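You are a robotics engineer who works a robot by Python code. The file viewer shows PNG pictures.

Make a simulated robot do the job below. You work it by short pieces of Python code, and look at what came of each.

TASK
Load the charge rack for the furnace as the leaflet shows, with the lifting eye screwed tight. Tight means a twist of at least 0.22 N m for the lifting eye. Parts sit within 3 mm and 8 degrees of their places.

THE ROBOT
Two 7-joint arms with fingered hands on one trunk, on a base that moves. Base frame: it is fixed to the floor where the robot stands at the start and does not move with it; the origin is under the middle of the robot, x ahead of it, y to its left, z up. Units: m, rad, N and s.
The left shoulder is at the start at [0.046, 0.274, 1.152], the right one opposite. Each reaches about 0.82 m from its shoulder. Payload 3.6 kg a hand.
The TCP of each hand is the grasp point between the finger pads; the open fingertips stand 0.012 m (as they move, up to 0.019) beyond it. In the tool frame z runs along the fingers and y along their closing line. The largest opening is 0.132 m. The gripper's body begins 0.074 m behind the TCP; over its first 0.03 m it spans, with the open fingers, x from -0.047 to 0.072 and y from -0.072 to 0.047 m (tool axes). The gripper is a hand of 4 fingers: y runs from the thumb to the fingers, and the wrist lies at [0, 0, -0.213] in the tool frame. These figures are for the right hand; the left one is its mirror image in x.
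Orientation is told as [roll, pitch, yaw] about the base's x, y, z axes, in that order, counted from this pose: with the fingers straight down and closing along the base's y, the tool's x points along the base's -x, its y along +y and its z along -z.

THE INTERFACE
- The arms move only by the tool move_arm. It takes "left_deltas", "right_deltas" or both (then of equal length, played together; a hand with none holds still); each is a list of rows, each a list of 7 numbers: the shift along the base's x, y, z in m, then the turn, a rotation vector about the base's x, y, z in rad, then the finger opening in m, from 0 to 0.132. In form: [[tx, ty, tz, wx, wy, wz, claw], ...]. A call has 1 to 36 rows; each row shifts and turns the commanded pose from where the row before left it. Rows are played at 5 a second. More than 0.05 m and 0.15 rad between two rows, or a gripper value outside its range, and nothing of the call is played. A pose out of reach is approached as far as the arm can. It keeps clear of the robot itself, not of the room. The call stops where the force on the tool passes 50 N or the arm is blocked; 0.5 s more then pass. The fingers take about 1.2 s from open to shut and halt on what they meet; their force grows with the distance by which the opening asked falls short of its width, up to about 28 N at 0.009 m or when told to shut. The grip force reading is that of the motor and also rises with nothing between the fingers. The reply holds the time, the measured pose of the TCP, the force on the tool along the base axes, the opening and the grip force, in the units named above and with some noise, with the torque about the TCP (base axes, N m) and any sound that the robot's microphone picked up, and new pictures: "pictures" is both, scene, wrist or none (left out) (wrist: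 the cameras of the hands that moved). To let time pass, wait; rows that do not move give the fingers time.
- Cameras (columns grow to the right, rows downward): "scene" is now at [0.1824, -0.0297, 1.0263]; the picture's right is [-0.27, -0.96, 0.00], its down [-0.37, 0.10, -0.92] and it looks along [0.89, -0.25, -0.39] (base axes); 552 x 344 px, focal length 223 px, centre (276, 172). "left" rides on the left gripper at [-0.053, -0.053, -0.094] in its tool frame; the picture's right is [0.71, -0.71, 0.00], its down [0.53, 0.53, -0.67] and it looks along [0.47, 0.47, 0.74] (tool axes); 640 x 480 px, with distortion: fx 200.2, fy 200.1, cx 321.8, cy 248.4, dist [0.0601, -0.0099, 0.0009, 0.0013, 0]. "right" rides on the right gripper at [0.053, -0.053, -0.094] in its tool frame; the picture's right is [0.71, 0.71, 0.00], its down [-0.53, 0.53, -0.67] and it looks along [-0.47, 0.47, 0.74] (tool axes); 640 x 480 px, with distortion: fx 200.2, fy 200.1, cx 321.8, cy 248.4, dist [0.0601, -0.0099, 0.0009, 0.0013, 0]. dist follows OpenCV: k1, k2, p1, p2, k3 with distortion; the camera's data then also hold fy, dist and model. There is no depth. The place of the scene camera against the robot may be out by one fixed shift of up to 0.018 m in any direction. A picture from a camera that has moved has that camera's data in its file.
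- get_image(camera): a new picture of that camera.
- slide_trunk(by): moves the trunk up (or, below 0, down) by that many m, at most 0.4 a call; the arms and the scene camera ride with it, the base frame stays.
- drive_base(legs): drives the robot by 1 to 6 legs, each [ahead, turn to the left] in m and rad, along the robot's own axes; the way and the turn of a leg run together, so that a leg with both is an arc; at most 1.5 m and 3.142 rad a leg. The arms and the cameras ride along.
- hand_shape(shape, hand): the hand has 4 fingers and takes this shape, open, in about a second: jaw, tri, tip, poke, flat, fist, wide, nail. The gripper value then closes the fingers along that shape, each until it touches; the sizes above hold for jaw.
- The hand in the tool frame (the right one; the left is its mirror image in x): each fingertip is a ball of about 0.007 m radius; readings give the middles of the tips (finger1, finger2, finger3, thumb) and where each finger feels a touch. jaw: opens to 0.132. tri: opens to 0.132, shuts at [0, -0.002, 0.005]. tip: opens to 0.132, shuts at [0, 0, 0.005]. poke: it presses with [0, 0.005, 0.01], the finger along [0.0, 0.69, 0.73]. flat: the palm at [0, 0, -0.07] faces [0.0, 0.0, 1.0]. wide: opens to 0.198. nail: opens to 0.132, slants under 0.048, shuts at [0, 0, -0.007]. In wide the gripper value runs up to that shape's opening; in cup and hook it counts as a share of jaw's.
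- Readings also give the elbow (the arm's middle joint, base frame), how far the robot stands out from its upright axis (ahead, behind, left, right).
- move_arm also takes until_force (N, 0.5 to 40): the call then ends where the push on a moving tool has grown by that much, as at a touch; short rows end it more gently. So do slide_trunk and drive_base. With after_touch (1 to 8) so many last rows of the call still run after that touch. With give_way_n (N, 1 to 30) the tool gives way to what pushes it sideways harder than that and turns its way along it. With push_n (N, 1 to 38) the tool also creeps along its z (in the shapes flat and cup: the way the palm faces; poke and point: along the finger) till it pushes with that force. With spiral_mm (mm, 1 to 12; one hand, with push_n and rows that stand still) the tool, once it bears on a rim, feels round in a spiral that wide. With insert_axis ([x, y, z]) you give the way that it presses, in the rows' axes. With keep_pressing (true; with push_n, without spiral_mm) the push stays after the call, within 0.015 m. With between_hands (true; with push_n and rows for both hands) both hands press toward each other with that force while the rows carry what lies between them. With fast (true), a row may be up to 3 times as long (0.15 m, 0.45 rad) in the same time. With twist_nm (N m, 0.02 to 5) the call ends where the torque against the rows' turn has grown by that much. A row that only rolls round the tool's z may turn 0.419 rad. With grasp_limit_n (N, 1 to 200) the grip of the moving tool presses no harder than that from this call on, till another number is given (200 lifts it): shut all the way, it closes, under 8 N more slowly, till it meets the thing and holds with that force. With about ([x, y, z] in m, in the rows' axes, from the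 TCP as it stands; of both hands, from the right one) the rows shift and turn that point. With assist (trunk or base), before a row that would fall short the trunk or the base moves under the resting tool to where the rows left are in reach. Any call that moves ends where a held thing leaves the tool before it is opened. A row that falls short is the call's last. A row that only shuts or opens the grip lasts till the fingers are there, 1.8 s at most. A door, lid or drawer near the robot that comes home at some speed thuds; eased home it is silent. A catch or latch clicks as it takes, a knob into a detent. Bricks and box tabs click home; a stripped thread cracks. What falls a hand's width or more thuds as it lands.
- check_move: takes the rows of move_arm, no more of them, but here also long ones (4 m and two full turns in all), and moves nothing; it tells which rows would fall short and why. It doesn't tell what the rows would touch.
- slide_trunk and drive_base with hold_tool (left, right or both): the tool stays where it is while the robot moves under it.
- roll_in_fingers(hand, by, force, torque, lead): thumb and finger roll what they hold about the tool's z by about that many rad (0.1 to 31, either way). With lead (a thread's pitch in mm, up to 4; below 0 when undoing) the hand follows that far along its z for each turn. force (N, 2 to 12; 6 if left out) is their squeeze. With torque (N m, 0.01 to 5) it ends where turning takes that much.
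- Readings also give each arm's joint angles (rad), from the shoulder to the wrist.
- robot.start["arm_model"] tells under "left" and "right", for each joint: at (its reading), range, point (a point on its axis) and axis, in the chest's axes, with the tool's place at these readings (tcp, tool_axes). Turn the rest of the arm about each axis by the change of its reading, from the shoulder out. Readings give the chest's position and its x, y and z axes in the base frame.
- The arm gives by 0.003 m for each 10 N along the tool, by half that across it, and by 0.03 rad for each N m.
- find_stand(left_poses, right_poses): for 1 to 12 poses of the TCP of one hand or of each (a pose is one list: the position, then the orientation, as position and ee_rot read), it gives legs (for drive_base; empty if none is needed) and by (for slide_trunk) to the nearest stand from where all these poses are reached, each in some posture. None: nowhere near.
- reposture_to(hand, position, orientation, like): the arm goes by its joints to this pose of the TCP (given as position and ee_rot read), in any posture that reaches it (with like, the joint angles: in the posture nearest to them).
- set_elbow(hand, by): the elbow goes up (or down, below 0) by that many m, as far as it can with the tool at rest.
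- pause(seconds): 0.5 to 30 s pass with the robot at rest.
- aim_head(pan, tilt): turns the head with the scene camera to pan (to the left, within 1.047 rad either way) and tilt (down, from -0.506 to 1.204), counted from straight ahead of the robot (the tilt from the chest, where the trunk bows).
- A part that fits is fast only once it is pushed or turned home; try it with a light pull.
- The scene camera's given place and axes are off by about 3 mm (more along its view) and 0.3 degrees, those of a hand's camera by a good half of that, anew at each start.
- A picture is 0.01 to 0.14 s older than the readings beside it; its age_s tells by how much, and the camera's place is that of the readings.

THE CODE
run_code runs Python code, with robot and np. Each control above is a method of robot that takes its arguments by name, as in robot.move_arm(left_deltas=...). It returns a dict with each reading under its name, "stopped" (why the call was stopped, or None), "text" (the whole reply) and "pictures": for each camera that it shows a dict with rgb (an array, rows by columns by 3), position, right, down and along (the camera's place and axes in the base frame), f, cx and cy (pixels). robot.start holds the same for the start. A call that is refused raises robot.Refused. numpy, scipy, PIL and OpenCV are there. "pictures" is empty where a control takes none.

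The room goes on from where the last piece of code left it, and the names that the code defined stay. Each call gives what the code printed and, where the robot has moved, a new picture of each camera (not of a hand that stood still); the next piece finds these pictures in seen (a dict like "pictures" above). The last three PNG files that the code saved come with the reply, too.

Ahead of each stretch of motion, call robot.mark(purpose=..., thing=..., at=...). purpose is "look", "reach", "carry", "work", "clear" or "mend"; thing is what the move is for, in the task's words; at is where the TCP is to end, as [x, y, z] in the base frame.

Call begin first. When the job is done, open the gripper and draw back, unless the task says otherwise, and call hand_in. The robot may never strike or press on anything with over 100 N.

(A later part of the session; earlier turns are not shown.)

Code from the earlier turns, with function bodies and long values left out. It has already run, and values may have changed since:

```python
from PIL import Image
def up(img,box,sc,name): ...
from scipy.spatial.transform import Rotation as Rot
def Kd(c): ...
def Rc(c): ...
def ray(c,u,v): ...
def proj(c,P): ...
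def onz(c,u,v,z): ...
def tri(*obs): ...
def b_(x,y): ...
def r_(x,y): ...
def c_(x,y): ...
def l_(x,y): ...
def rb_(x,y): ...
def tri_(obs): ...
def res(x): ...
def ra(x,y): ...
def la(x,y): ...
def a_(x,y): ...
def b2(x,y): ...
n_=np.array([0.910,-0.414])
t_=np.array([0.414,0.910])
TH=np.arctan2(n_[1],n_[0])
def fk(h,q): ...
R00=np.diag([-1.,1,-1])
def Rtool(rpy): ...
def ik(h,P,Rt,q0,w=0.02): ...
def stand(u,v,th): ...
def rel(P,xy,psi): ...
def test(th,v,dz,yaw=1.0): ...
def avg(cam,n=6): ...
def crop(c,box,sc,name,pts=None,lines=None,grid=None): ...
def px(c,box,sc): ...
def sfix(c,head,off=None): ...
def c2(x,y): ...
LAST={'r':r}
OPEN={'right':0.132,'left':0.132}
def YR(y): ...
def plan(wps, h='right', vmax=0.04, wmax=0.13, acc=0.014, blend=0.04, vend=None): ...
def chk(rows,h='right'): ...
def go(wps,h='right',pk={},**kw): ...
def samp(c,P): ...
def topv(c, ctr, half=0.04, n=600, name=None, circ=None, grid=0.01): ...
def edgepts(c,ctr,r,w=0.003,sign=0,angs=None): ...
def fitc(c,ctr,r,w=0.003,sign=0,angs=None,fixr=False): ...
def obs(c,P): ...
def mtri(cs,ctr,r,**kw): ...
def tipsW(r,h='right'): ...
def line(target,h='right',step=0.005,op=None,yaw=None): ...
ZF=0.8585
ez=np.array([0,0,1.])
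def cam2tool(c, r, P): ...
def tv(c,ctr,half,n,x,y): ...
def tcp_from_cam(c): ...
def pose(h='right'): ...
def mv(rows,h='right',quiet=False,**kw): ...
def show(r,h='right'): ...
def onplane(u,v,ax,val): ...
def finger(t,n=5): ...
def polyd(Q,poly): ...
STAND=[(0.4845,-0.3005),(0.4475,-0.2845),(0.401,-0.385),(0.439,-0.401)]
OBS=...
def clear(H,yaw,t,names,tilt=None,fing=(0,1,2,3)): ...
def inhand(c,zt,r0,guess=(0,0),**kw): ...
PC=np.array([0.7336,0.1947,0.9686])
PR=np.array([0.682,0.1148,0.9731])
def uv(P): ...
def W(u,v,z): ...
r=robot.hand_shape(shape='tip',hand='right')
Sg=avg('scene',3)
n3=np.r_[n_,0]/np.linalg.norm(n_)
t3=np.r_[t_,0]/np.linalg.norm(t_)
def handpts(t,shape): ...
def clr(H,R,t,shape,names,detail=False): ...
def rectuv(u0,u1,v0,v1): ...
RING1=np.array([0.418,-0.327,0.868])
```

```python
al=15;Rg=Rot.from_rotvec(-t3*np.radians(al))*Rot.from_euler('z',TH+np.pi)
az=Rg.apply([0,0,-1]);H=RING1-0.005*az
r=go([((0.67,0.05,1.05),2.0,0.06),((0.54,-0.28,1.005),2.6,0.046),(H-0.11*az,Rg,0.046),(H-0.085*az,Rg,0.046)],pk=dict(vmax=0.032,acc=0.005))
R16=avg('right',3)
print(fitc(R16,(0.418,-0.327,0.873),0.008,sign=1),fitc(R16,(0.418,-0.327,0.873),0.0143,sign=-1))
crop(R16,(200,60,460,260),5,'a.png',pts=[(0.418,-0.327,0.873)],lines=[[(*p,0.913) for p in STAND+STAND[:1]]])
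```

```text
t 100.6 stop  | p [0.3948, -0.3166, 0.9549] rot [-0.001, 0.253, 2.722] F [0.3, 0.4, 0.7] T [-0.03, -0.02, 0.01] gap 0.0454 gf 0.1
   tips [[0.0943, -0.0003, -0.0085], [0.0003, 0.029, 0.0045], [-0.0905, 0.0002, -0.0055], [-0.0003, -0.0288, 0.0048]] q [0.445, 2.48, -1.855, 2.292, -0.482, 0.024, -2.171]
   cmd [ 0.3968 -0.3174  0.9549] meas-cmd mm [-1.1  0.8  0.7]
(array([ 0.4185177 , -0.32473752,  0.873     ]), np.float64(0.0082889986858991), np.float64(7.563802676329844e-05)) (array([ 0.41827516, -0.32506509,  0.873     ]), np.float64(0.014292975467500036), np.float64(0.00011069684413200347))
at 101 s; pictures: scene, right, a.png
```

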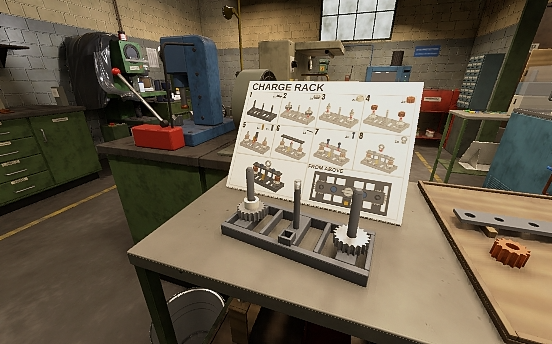

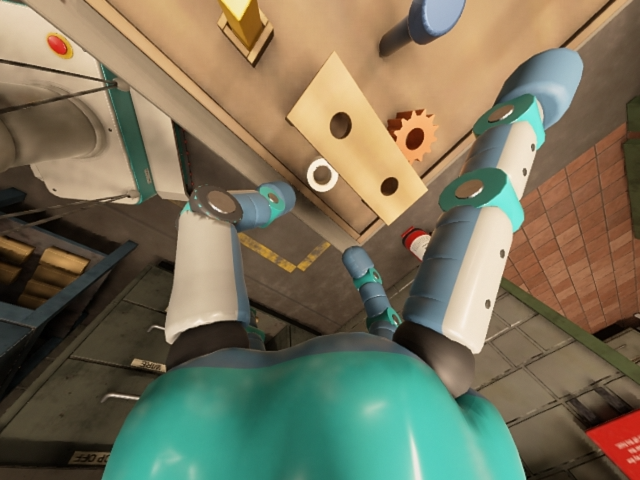

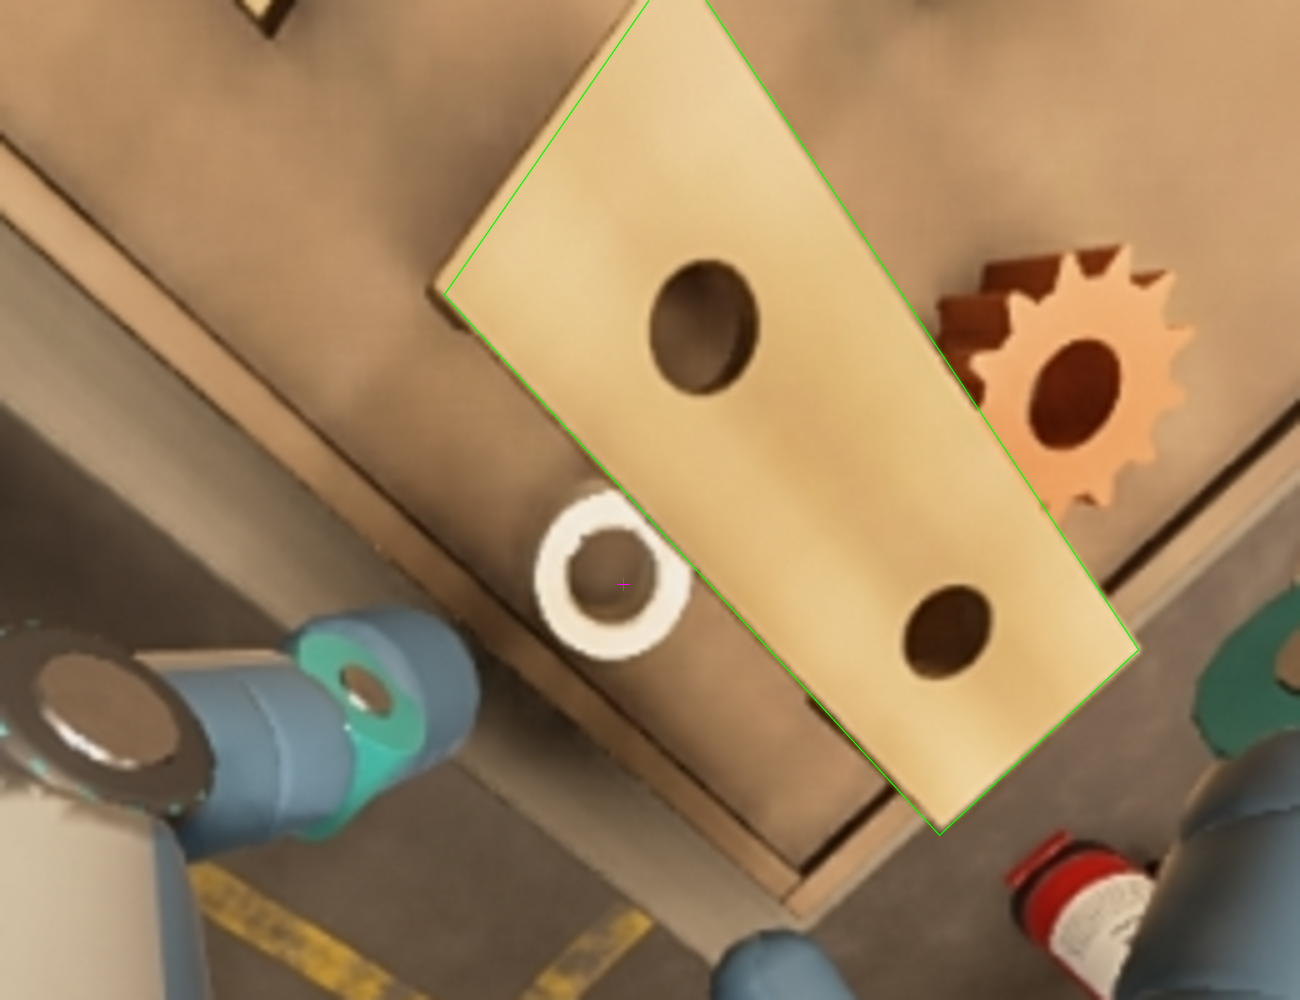

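```python
RING1=np.array([0.4195,-0.3261,0.8685]);H=RING1-0.005*az
r=mv(line(H-0.018*az,step=0.0035),until_force=2.5)
R17=avg('right',3)
def relcam(c,P):
    # camera-measured point -> where it lies for the commanded pose (tool frame and world)
    p,Rt=tcp_from_cam(c);X=Rt.T@(np.array(P)-p)+[0.0012,0,0]
    pc,Rc_=pose();return X.round(4),(pc+Rc_.as_matrix()@R00@X).round(4)
q=fitc(R17,(0.418,-0.325,0.873),0.0143,sign=-1);print(q,relcam(R17,q[0]))
q=fitc(R17,(0.418,-0.325,0.873),0.008,sign=1);print(q,relcam(R17,q[0]))
crop(R17,(220,120,420,300),5,'a.png',pts=tipsW(r))
```

```text
t 105.0 stop  | p [0.413, -0.3235, 0.892] rot [-0.002, 0.263, 2.718] F [0.1, 0.6, 0.7] T [0.03, -0.03, -0.05] gap 0.0454 gf 0.0
   tips [[0.0943, -0.0003, -0.0085], [0.0003, 0.029, 0.0045], [-0.0905, 0.0002, -0.0055], [-0.0003, -0.0288, 0.0048]] q [0.466, 2.232, -1.904, 2.183, -0.482, -0.127, -2.136]
   cmd [ 0.4141 -0.3236  0.8907] meas-cmd mm [0.1 0.8 1.6]
(array([ 0.41839793, -0.32433562,  0.873     ]), np.float64(0.014386168087563513), np.float64(3.62979199079105e-05)) (array([-0.0003,  0.0009,  0.0199]), array([ 0.4182, -0.3264,  0.8714]))
(array([ 0.41876136, -0.3240123 ,  0.873     ]), np.float64(0.008310394424990401), np.float64(0.00012160136630803302)) (array([-0.0001,  0.0004,  0.02  ]), array([ 0.4185, -0.3261,  0.8714]))
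at 105 s; pictures: scene, right, a.png
```

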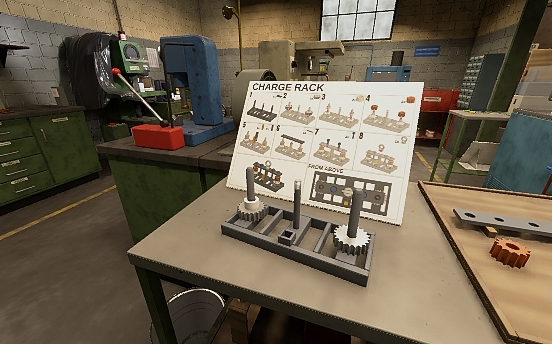

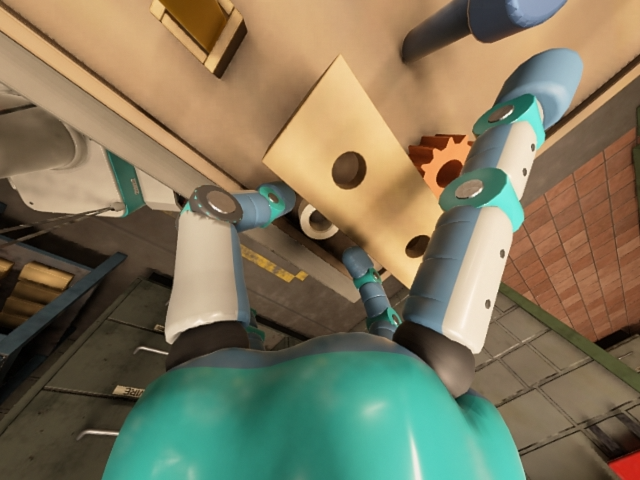

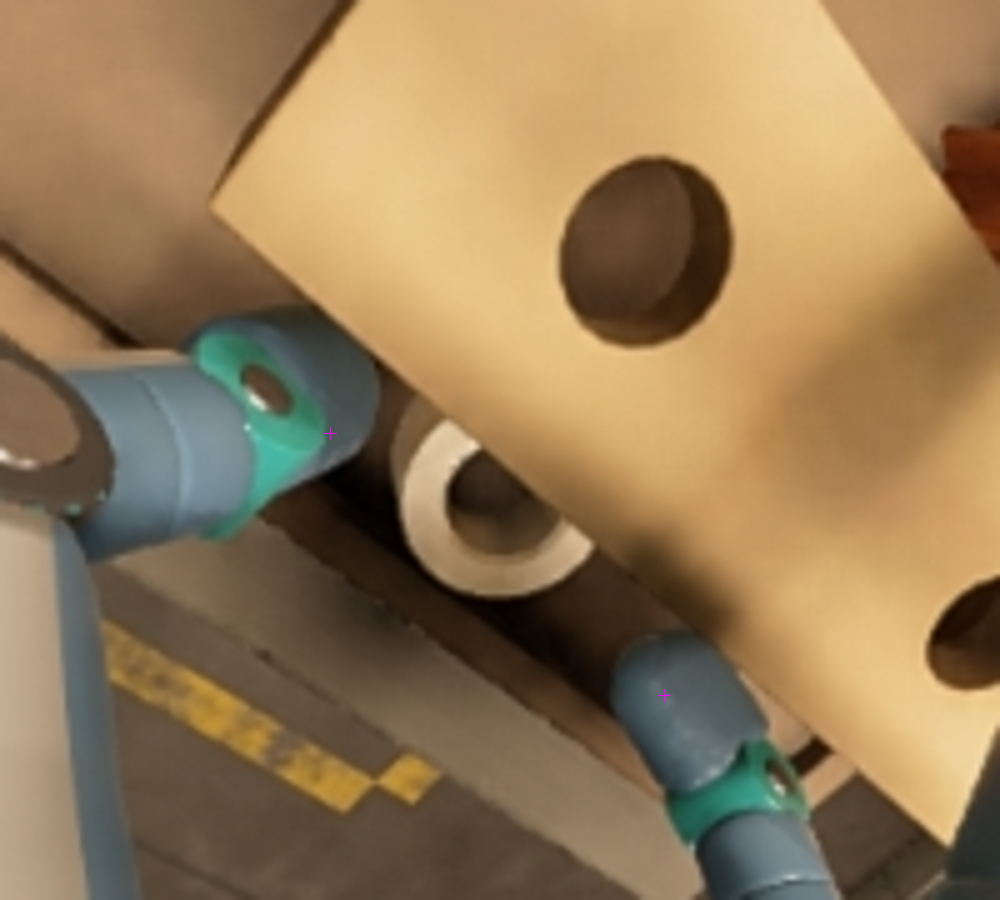

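```python
RING1=np.array([0.4187,-0.3262,0.8668]);H=RING1-0.005*az
r=mv(line(H,step=0.003),until_force=2.5)
if np.linalg.norm(pose()[0]-H)<0.003:
    r=mv([[0,0,0.001 if r['stopped'] else 0,0,0,0,0.036],[0,0,0,0,0,0,0.0]],grasp_limit_n=10)
R18=avg('right',3)
crop(R18,(220,120,420,300),5,'a.png',pts=tipsW(r))
```

```text
t 107.4 stop stopped in row 7 (right hand): the force on the tool changed by as muc | p [0.4168, -0.3253, 0.8728] rot [0.0, 0.261, 2.72] F [-1.0, 0.2, 2.6] T [-0.01, 0.02, -0.03] gap 0.0453 gf 0.0
   tips [[0.0943, -0.0003, -0.0085], [0.0003, 0.029, 0.0045], [-0.0905, 0.0002, -0.0055], [-0.0003, -0.0288, 0.0048]] q [0.49, 2.162, -1.937, 2.142, -0.497, -0.161, -2.114]
   right_touch : [None, [-0.0042, 0.0286, 0.0122], None, None]
   cmd [ 0.4173 -0.3255  0.8728] meas-cmd mm [0.3 0.3 0. ]
t 109.3 stop  | p [0.4168, -0.3262, 0.8731] rot [-0.002, 0.261, 2.72] F [0.5, -0.4, 0.0] T [0.0, -0.02, 0.0] gap 0.0296 gf 10.0
   tips [[0.0862, 0.0001, -0.0008], [-0.0008, 0.0169, 0.0034], [-0.0871, 0.0004, -0.0021], [0.0002, -0.0189, 0.0039]] q [0.49, 2.164, -1.937, 2.142, -0.497, -0.159, -2.114]
   right_touch : [None, [-0.0001, 0.0131, 0.0034], None, [-0.0002, -0.0151, 0.0038]]
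   cmd [ 0.4173 -0.3255  0.8738] meas-cmd mm [ 0.1 -0.3 -1.4]
at 109 s; pictures: scene, right, a.png
```

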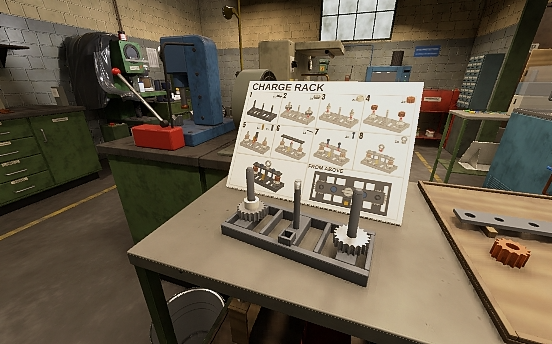

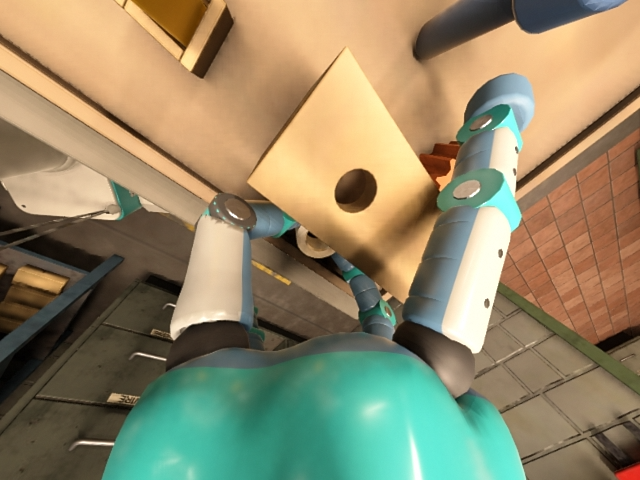

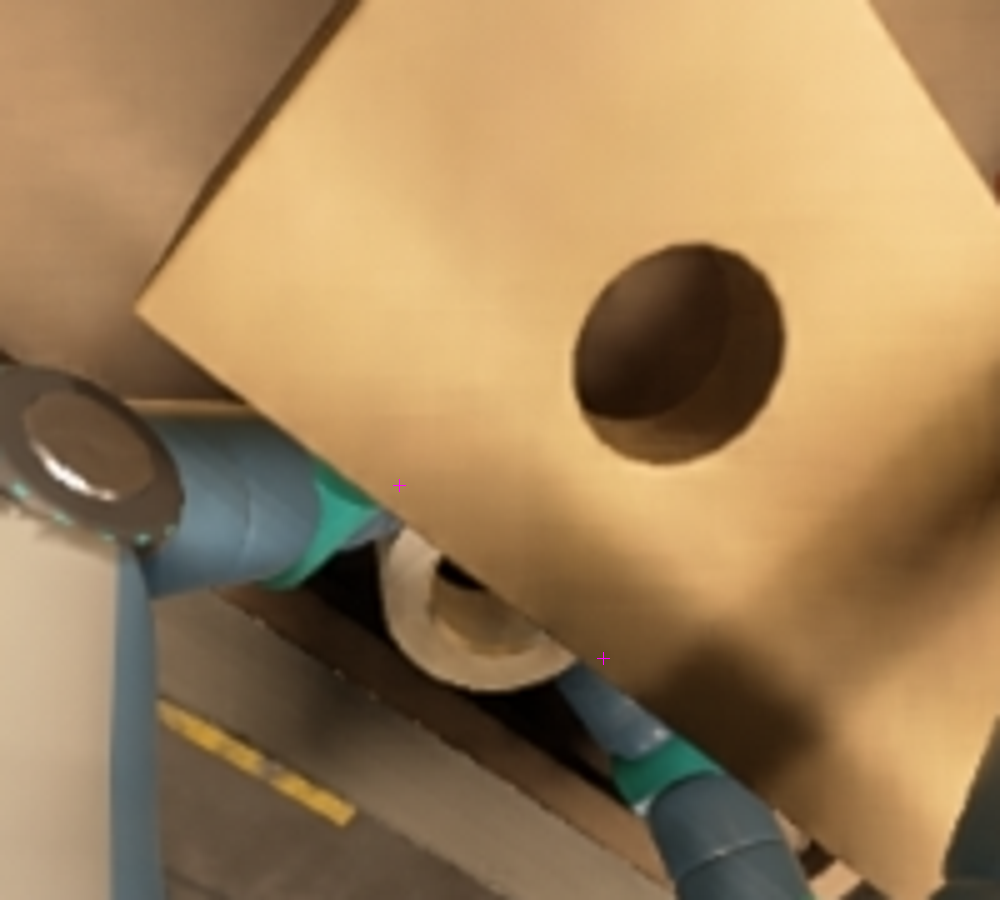

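```python
robot.mark(purpose='carry',thing='second white spacer',at=[0.681,0.115,0.906])
p=pose()[0]
r=go([(p+0.013*ez,None,None),(p+0.024*ez-0.016*n3,None,None),(p+0.07*ez-0.022*n3,None,None)],pk=dict(vmax=0.006,acc=0.003,blend=0.005))
R19=avg('right',3)
crop(R19,(260,170,380,290),8,'a.png',pts=tipsW(r))
p,Rt=tcp_from_cam(R19)
ctr=p+Rt@np.array([-0.001,-0.001,0.004])+0.004*ez
print(fitc(R19,ctr,0.0143,sign=-1)[0]-p,fitc(R19,ctr,0.008,sign=1)[0]-p)
topv(R19,ctr,half=0.025,name='b.png',circ=[.008,.0143])
```

```text
t 112.7 stop  | p [0.3971, -0.3159, 0.9432] rot [-0.002, 0.261, 2.72] F [1.0, 0.7, -0.8] T [0.02, -0.03, 0.05] gap 0.0276 gf 9.9
   tips [[0.0764, 0.0001, 0.0045], [-0.0007, 0.0179, 0.0041], [-0.0835, 0.0, -0.0001], [0.0006, -0.0175, 0.0039]] q [0.459, 2.436, -1.881, 2.286, -0.543, -0.021, -2.114]
   right_touch : [None, [0.0, 0.0136, 0.0036], None, [-0.0004, -0.0141, 0.0046]]
   cmd [ 0.3973 -0.3164  0.9438] meas-cmd mm [ 0.5  1.2 -0.5]
[-0.00063508 -0.00015316 -0.00011987] [-0.0009252  -0.00040379 -0.00011987]
at 113 s; pictures: scene, right, a.png, b.png
```

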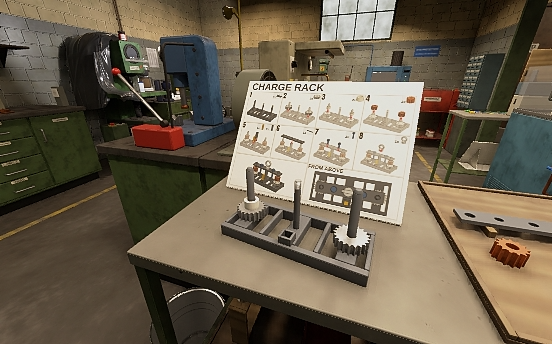

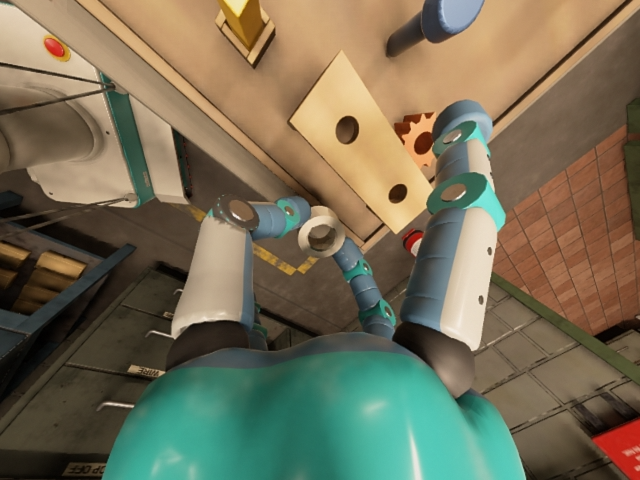

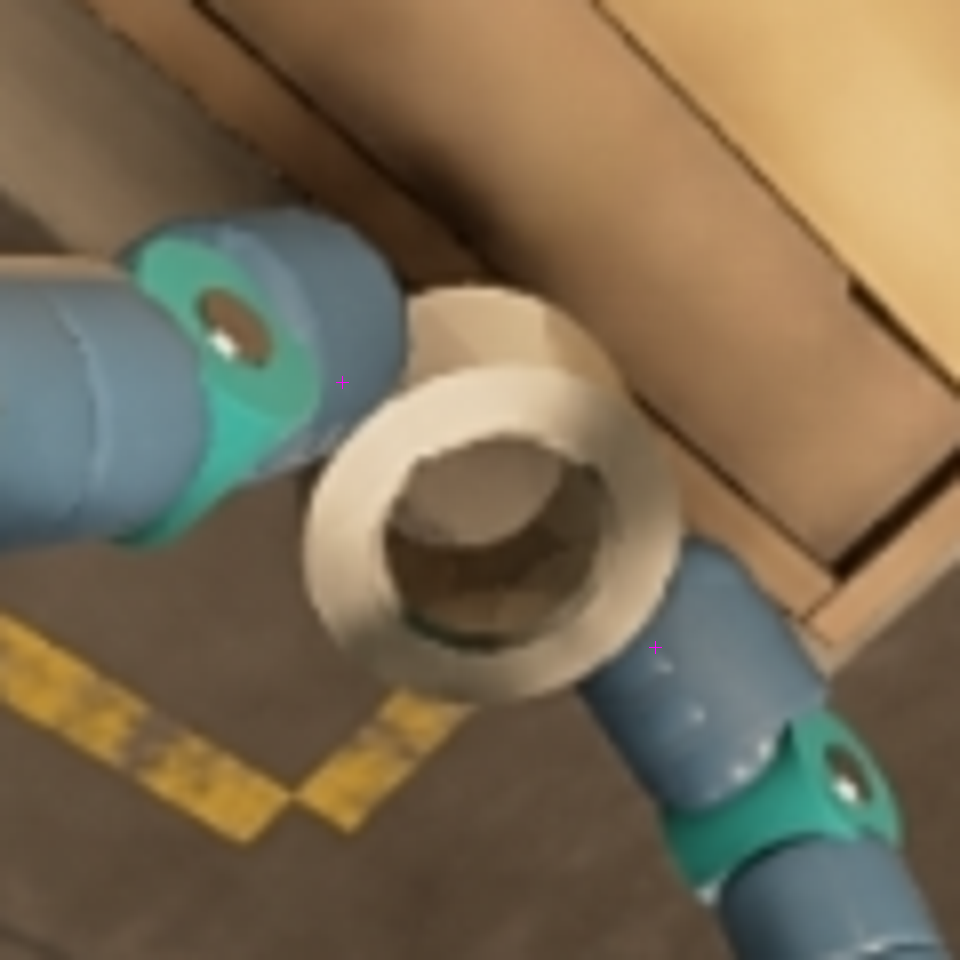

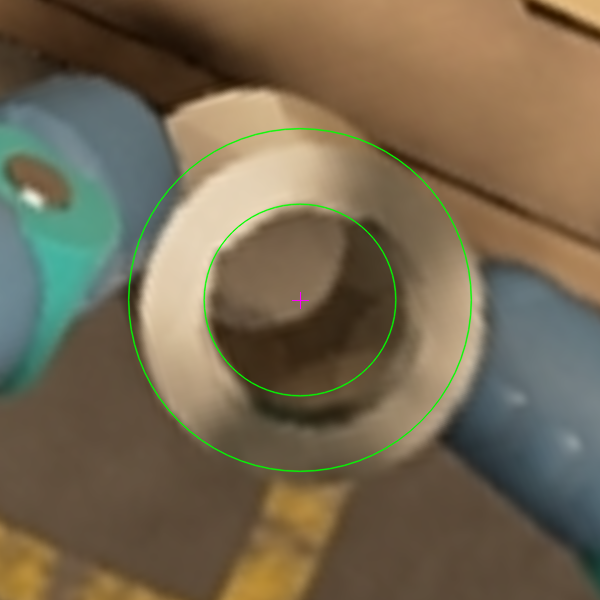

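```python
Rp=Rot.from_euler('z',np.radians(-8))*Rg
T=np.array([0.6818-0.0006,0.1145+0.0006])
p=pose()[0]
r=go([(p+[0.004,-0.004,0.035],None,None),((0.53,-0.27,1.005),None,None),((0.65,-0.02,1.04),None,None),((*T,1.035),Rp,None),((*T,1.005),Rp,None)],pk=dict(vmax=0.028,acc=0.005))
V12=avg('right',3);Sh=avg('scene',3)
p,Rt=tcp_from_cam(V12)
ctr=p+np.array([-0.0008,-0.0003,-0.0001])
print(fitc(V12,ctr,0.0143,sign=-1)[0]-p,p)
Image.fromarray(np.hstack([topv(V12,P,half=.02,n=500,circ=[.004,.007,.0143]) for P in (ctr,PR,PC)])).save('a.png')
crop(Sh,(300,110,420,280),6,'b.png')
```

```text
CHECK right hand would fall short: row 22, 23, 24, 25, 26 (row 22: joint 1, 2 at its end (1 is at the shoulder); short by 0.014 m and 0.017 rad; another posture of the arm reaches the last pose; with assist the robot looks for a place from which the rows are in reach)
right fingertips at the last pose, as now bent (base frame): [[0.744, 0.075, 1.02], [0.672, 0.099, 1.0], [0.612, 0.158, 0.982], [0.691, 0
Traceback (most recent call last):
  File "code51", line 5, in <module>
    r=go([(p+[0.004,-0.004,0.035],None,None),((0.53,-0.27,1.005),None,None),((0.65,-0.02,1.04),None,None),((*T,1.035),Rp,None),((*T,1.005),Rp,None)],pk=dict(vmax=0.028,acc=0.005))
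  File "code15", line 53, in go
    assert chk(rows,h)
           ~~~^^^^^^^^
AssertionError
at 113 s; pictures: scene
```

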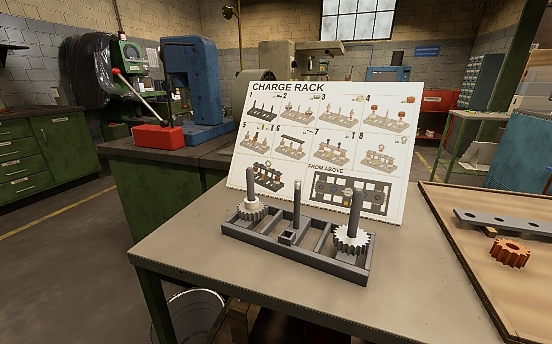

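```python
p=pose()[0]
def tryp(wps,pk=dict(vmax=0.028,acc=0.005)):
    rows=plan(wps,**pk)
    if len(rows)>36: return 'long %d'%len(rows)
    return robot.check_move(right_deltas=rows)['text'].split('\n')[0][:170]
for dy in(-8,-30,-53,-80,20):
    Rp=Rot.from_euler('z',np.radians(dy))*Rg
    for via in([(0.53,-0.27,1.005),(0.65,-0.02,1.04)],[(0.56,-0.33,1.0),(0.68,-0.12,1.03)]):
        print(dy,via[0],tryp([(p+[0.004,-0.004,0.035],None,None),(via[0],None,None),(via[1],Rp,None),((*T,1.035),Rp,None),((*T,0.905),Rp,None)],dict(vmax=0.04,acc=0.02)))
```

```text
-8 (0.53, -0.27, 1.005) every row is in reach
-8 (0.56, -0.33, 1.0) every row is in reach
-30 (0.53, -0.27, 1.005) right hand would fall short: row 15, 16, 17, 18, 19, 20 (row 15: joint 1, 2 at its end (1 is at the shoulder); short by 0.04 m and 0.0 rad; another posture of the arm rea
-30 (0.56, -0.33, 1.0) every row is in reach
-53 (0.53, -0.27, 1.005) every row is in reach
-53 (0.56, -0.33, 1.0) every row is in reach
-80 (0.53, -0.27, 1.005) every row is in reach
-80 (0.56, -0.33, 1.0) every row is in reach
20 (0.53, -0.27, 1.005) right hand would fall short: row 16, 17, 18, 19, 20 (row 16: joint 1, 2 at its end (1 is at the shoulder); short by 0.026 m and 0.0 rad; another posture of the arm reache
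20 (0.56, -0.33, 1.0) every row is in reach
at 113 s; pictures: scene
```

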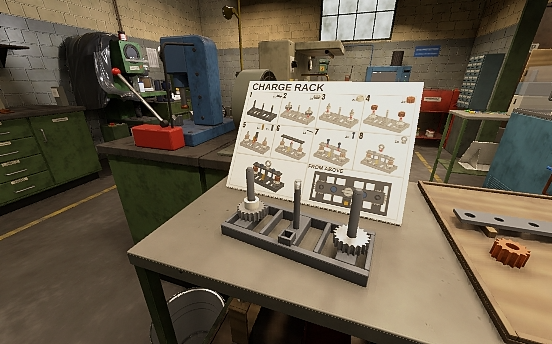

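```python
Rp=Rot.from_euler('z',np.radians(-8))*Rg
p=pose()[0]
wps=[(p+[0.004,-0.004,0.04],None,None),((0.56,-0.33,1.005),None,None),((0.68,-0.12,1.03),Rp,None),((*T,1.04),Rp,None),((*T,1.008),Rp,None)]
pk=dict(vmax=0.03,acc=0.005)
print(tryp(wps,pk))
r=go(wps,pk=pk)
V12=avg('right',3);Sh=avg('scene',3)
p,Rt=tcp_from_cam(V12)
ctr=p+np.array([-0.0008,-0.0003,-0.0001])
print(fitc(V12,ctr,0.0143,sign=-1)[0]-p,p)
Image.fromarray(np.hstack([topv(V12,P,half=.02,n=500,circ=[.004,.007,.0143]) for P in (ctr,PR,PC)])).save('a.png')
crop(Sh,(300,110,420,280),6,'b.png')
```

```text
right hand would fall short: row 24, 25, 26, 27, 28 (row 24: joint 1, 2 at its end (1 is at the shoulder); short by 0.025 m and 0.0 rad; another posture of the arm reache
CHECK right hand would fall short: row 24, 25, 26, 27, 28 (row 24: joint 1, 2 at its end (1 is at the shoulder); short by 0.025 m and 0.0 rad; another posture of the arm reaches the last pose; with assist the robot looks for a place from which the rows are in reach)
right fingertips at the last pose, as now bent (base frame): [[0.743, 0.075, 1.023], [0.672, 0.099, 1.003], [0.612, 0.158, 0.985], [0.691, 
Traceback (most recent call last):
  File "code53", line 7, in <module>
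    r=go(wps,pk=pk)
  File "code15", line 53, in go
    assert chk(rows,h)
           ~~~^^^^^^^^
AssertionError
at 113 s; pictures: scene
```

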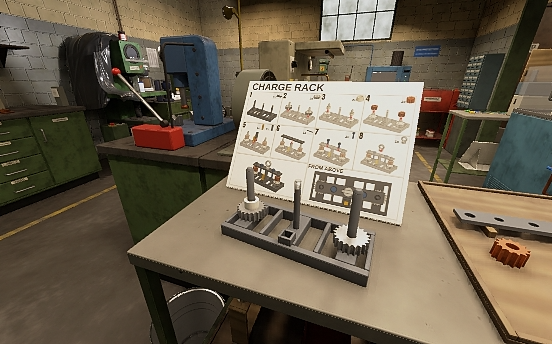

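```python
def simq(rows,q=None,h='right',w=0.05):
    r=LAST['r'];CPn=np.array(r['chest position']);CAn=np.array(r['chest axes']).T
    q=np.array(r[h+'_joint angles']) if q is None else q
    p,R=pose(h);out=[]
    for row in rows:
        p=p+row[:3];R=Rot.from_rotvec(row[3:6])*R
        q,e1,e2=ik(h,CAn.T@(p-CPn),CAn.T@R.as_matrix()@R00,q,w)
        out.append((q.round(2),round(e1,3),(CAn@fk(h,q)[2][3]+CPn).round(2)))
    return out
for o in simq(plan(wps,**pk))[::3]:print(o)
print(LAST['r']['right_elbow'])
```

```text
(array([ 0.43,  2.44, -1.85,  2.29, -0.53, -0.02, -2.11]), np.float64(0.0), array([ 0.28, -0.24,  1.43]))
(array([ 0.39,  2.54, -1.73,  2.29, -0.51,  0.1 , -2.07]), np.float64(0.0), array([ 0.27, -0.22,  1.45]))
(array([ 0.1 ,  2.49, -1.29,  2.17, -0.45,  0.17, -1.87]), np.float64(0.0), array([ 0.33, -0.22,  1.45]))
(array([-0.2 ,  2.5 , -0.88,  2.06, -0.42,  0.24, -1.66]), np.float64(0.0), array([ 0.38, -0.2 ,  1.45]))
(array([-0.31,  2.57, -0.55,  2.13, -0.95,  0.28, -0.86]), np.float64(0.0), array([ 0.41, -0.18,  1.46]))
(array([-0.44,  2.57, -0.16,  2.12, -1.21,  0.48, -0.34]), np.float64(0.0), array([ 0.43, -0.17,  1.45]))
(array([-0.62,  2.57,  0.26,  2.1 , -1.32,  0.69, -0.02]), np.float64(0.0), array([ 0.46, -0.16,  1.44]))
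(array([-0.93,  2.57,  0.8 ,  2.07, -1.45,  0.97,  0.26]), np.float64(0.0), array([ 0.5 , -0.15,  1.4 ]))
(array([-1.15,  2.57,  1.18,  2.08, -1.52,  1.14,  0.38]), np.float64(0.03), array([ 0.52, -0.15,  1.37]))
(array([-1.15,  2.57,  1.13,  2.12, -1.56,  1.06,  0.42]), np.float64(0.049), array([ 0.52, -0.16,  1.37]))
[0.2783, -0.2395, 1.4279]
at 113 s; pictures: none, as the robot has not moved
```

```python
p=pose()[0]
r=go([(p+[0.004,-0.004,0.04],None,None),((0.56,-0.31,1.01),None,None),((0.63,-0.22,1.025),None,None)],pk=dict(vmax=0.028,acc=0.005))
print(r['right_elbow'])
wps=[((0.68,-0.08,1.035),Rp,None),((*T,1.04),Rp,None),((*T,1.008),Rp,None)]
print(tryp(wps,pk))
for o in simq(plan(wps,**pk))[::4]:print(o)
```

```text
t 116.2 stop  | p [0.6293, -0.2201, 1.0227] rot [-0.002, 0.261, 2.718] F [0.9, -0.1, 0.4] T [-0.02, 0.02, 0.0] gap 0.027 gf 10.0
   tips [[0.0764, 0.0001, 0.0045], [-0.0007, 0.0179, 0.0041], [-0.0835, 0.0, -0.0001], [0.0006, -0.0175, 0.0039]] q [-0.291, 2.562, -0.499, 2.122, -0.935, 0.332, -0.904]
   right_touch : [None, [0.0001, 0.013, 0.0037], None, [0.0002, -0.0142, 0.0034]]
   cmd [ 0.63  -0.22   1.025] meas-cmd mm [-0.1  0.4 -2.3]
[0.4062, -0.1761, 1.4608]
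every row is in reach
(array([-0.31,  2.57, -0.47,  2.12, -0.96,  0.35, -0.85]), np.float64(0.0), array([ 0.41, -0.17,  1.46]))
(array([-0.39,  2.57, -0.17,  2.15, -1.21,  0.48, -0.38]), np.float64(0.0), array([ 0.42, -0.17,  1.46]))
(array([-0.69,  2.57,  0.43,  2.1 , -1.35,  0.79,  0.09]), np.float64(0.0), array([ 0.47, -0.16,  1.43]))
(array([-1.15,  2.57,  1.16,  2.06, -1.52,  1.15,  0.36]), np.float64(0.017), array([ 0.52, -0.16,  1.37]))
(array([-1.15,  2.57,  1.13,  2.11, -1.56,  1.06,  0.42]), np.float64(0.049), array([ 0.52, -0.16,  1.37]))
at 116 s; pictures: scene, right
```

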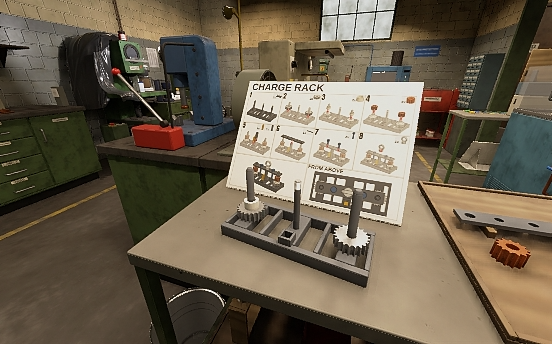

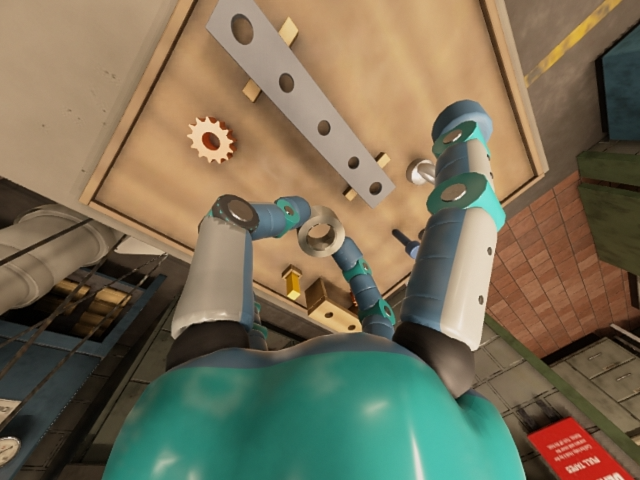

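```python
R20=avg('right',3)
r=robot.set_elbow(hand='right',by=-0.18);LAST['r']=r;show(r);print(r['right_elbow'])
print(tryp(wps,pk))
for o in simq(plan(wps,**pk))[::4]:print(o)
```

```text
t 119.3 stop  | p [0.6291, -0.2204, 1.0225] rot [-0.001, 0.262, 2.718] F [-0.5, 0.1, 0.1] T [0.02, 0.0, 0.02] gap 0.0268 gf 10.5
   tips [[0.0764, 0.0001, 0.0045], [0.0, 0.0171, 0.0045], [-0.0835, 0.0, -0.0001], [0.0006, -0.0175, 0.0039]] q [1.546, 2.11, -1.843, 2.175, -1.677, 1.059, -0.574]
   right_touch : [None, [0.0004, 0.0129, 0.004], None, [-0.0009, -0.0143, 0.0041]]
   right hand out of reach, approached as far as the arm can : row 1
[0.3268, -0.297, 1.3283]
every row is in reach
(array([ 1.55,  2.09, -1.84,  2.18, -1.69,  1.07, -0.54]), np.float64(0.0), array([ 0.33, -0.3 ,  1.33]))
(array([ 1.59,  1.91, -1.8 ,  2.23, -1.72,  1.15, -0.23]), np.float64(0.0), array([ 0.39, -0.29,  1.33]))
(array([ 1.65,  1.56, -1.74,  2.23, -1.71,  1.27,  0.19]), np.float64(0.0), array([ 0.49, -0.24,  1.33]))
(array([ 1.71,  1.2 , -1.68,  2.17, -1.66,  1.35,  0.49]), np.float64(0.0), array([ 0.57, -0.16,  1.34]))
(array([ 1.68,  1.04, -1.69,  2.1 , -1.7 ,  1.33,  0.59]), np.float64(0.0), array([ 0.59, -0.12,  1.32]))
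at 119 s; pictures: scene
```

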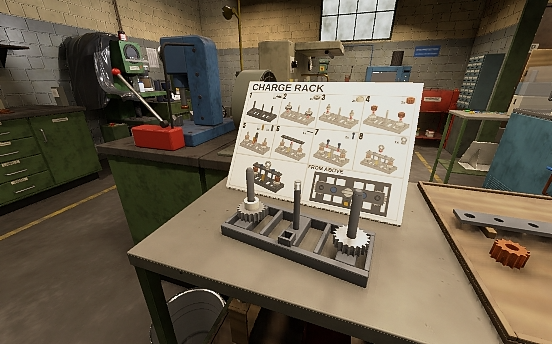

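```python
r=go(wps,pk=pk)
V12=avg('right',3);Sh=avg('scene',3)
p,Rt=tcp_from_cam(V12)
ctr=p+np.array([-0.0008,-0.0003,-0.0001])
print(fitc(V12,ctr,0.0143,sign=-1)[0]-p,p)
Image.fromarray(np.hstack([topv(V12,P,half=.02,n=500,circ=[.004,.007,.0143]) for P in (ctr,PR,PC)])).save('a.png')
crop(Sh,(300,110,420,280),6,'b.png')
```

```text
t 123.2 stop  | p [0.6805, 0.1147, 1.0063] rot [-0.007, 0.26, 2.578] F [-0.7, -0.5, -0.5] T [0.02, -0.02, -0.02] gap 0.0268 gf 10.3
   tips [[0.0764, 0.0001, 0.0045], [0.0, 0.0171, 0.0045], [-0.0835, 0.0, -0.0001], [0.0006, -0.0175, 0.0039]] q [1.682, 1.044, -1.714, 2.114, -1.717, 1.309, 0.599]
   right_touch : [None, [0.0004, 0.013, 0.0036], None, [0.0, -0.0138, 0.0028]]
   cmd [0.6812 0.1151 1.008 ] meas-cmd mm [ 0.3 -0.6 -1.6]
[ 2.92081577e-05 -1.16191512e-04 -1.00000000e-04] [0.6824362  0.11437522 1.00647082]
at 123 s; pictures: scene, right, a.png, b.png
```

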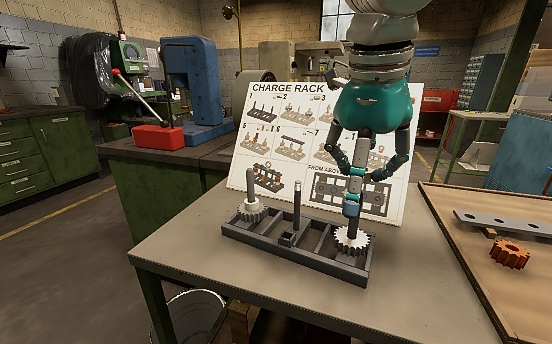

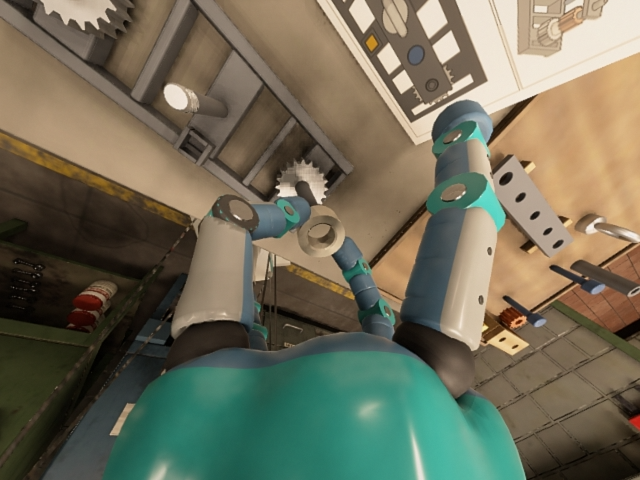

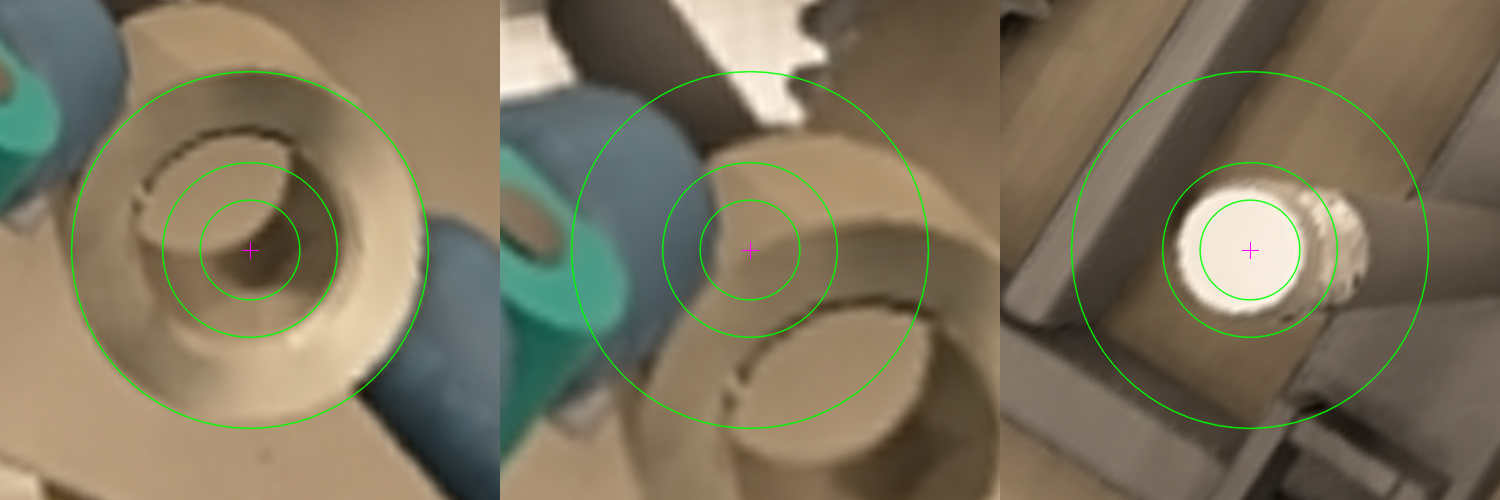

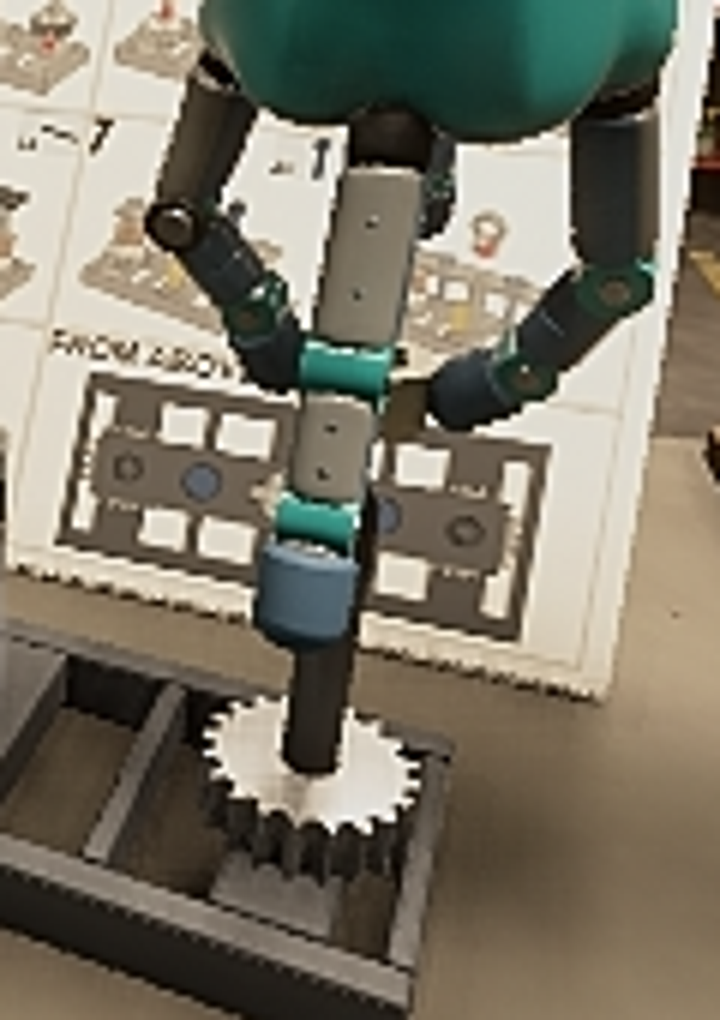

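```python
T=T+[0.0001,0.0006]
r=mv(line((*T,0.966),step=0.004),until_force=2.5)
V13=avg('right',2);crop(V13,(260,170,380,290),6,'a.png')
```

```text
t 125.8 stop  | p [0.6805, 0.1159, 0.9646] rot [-0.007, 0.26, 2.578] F [-0.4, 0.4, -0.5] T [-0.01, 0.01, 0.03] gap 0.0269 gf 9.9
   tips [[0.0764, 0.0001, 0.0045], [0.0, 0.0171, 0.0045], [-0.0835, 0.0, -0.0001], [0.0006, -0.0175, 0.0039]] q [1.6, 0.995, -1.747, 2.089, -1.819, 1.267, 0.641]
   right_touch : [None, [0.0002, 0.0126, 0.0046], None, [0.001, -0.0147, 0.0041]]
   cmd [0.6813 0.1157 0.966 ] meas-cmd mm [-0.5  0.5 -1.5]
at 126 s; pictures: scene, right, a.png
```

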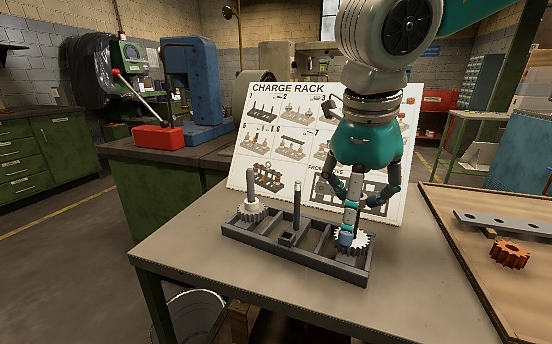

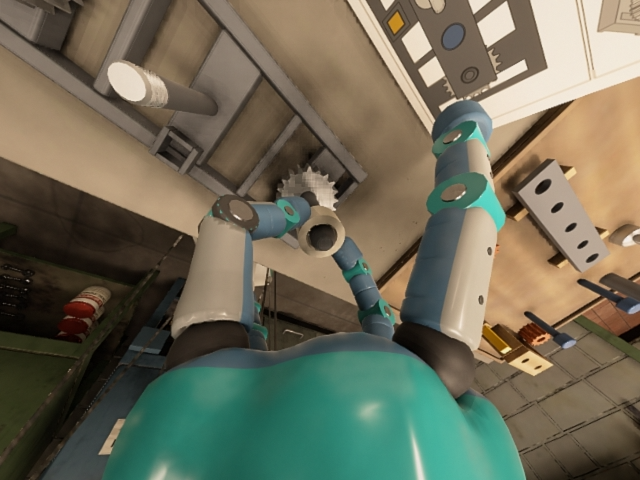

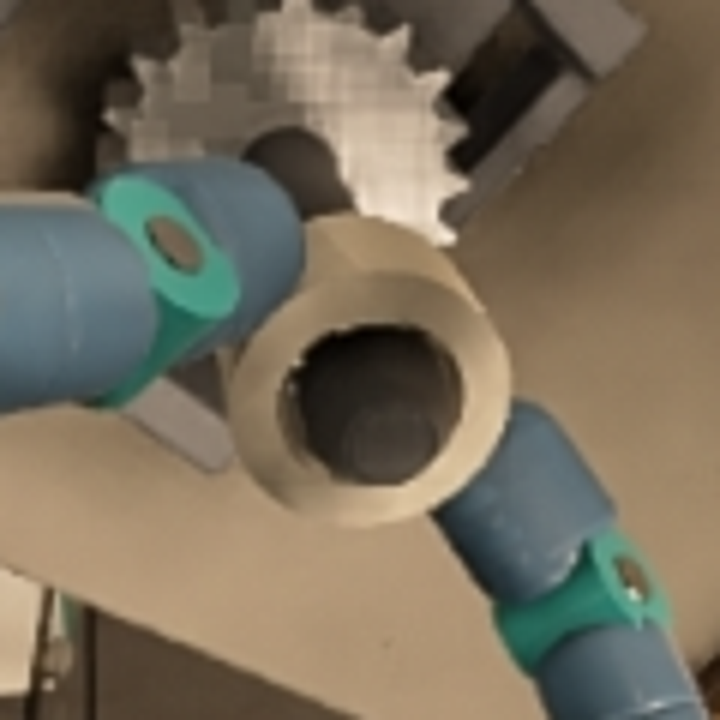

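```python
r=mv(line((*T,0.903)),until_force=2.5)
if pose()[0][2]<0.912:
    robot.mark(purpose='clear',thing='second white spacer',at=[*T,1.03])
    r=mv([[0,0,0.001,0,0,0,0.062]])
    V14=avg('right',3)
    r=go([((*T,0.99),None,None),((T[0]-0.003,T[1]-0.015,1.035),Rot.from_rotvec(-t3*np.radians(9))*Rot.from_euler('z',2.6),None)],pk=dict(vmax=0.018,acc=0.006))
    Sf=avg('scene',3);crop(Sf,(210,160,390,295),7,'a.png')
```

```text
t 129.2 stop stopped in row 13 (right hand): the force on the tool changed by as mu | p [0.6804, 0.115, 0.9063] rot [-0.007, 0.26, 2.578] F [-0.3, -1.0, 1.6] T [-0.03, 0.01, 0.0] gap 0.0278 gf 9.7
   tips [[0.0764, 0.0001, 0.0045], [0.0, 0.0171, 0.0045], [-0.0835, 0.0, -0.0001], [0.0006, -0.0175, 0.0039]] q [1.496, 0.916, -1.81, 2.019, -1.953, 1.197, 0.695]
   right_touch : [None, [0.0001, 0.0133, 0.0041], None, [0.0001, -0.0139, 0.0043]]
   cmd [0.6813 0.1157 0.9066] meas-cmd mm [-0.1 -0.5  0. ]
t 129.8 stop  | p [0.6803, 0.1152, 0.9066] rot [-0.007, 0.26, 2.578] F [-0.8, -0.7, -0.4] T [0.01, 0.0, -0.01] gap 0.0311 gf 0.0
   tips [[0.0764, 0.0001, 0.0045], [-0.0002, 0.02, 0.0039], [-0.0835, 0.0, -0.0001], [0.0002, -0.021, 0.0042]] q [1.497, 0.916, -1.81, 2.021, -1.953, 1.197, 0.695]
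   right_touch : [None, [0.0, 0.0146, 0.0033], None, None]
   cmd [0.6813 0.1157 0.9076] meas-cmd mm [-0.2 -0.3 -0.7]
t 132.6 stop  | p [0.6778, 0.1014, 1.0347] rot [-0.02, 0.156, 2.602] F [0.1, -1.2, -0.5] T [-0.04, -0.02, -0.01] gap 0.0618 gf 0.0
   tips [[0.0942, 0.0004, -0.0083], [0.0004, 0.0367, 0.0057], [-0.0963, -0.0002, -0.0096], [-0.0001, -0.0371, 0.005]] q [1.7, 1.159, -1.662, 2.11, -1.566, 1.29, 0.424]
   cmd [0.6783 0.1007 1.035 ] meas-cmd mm [ 0.3  1.  -0.7]
at 133 s; pictures: scene, right, a.png
```

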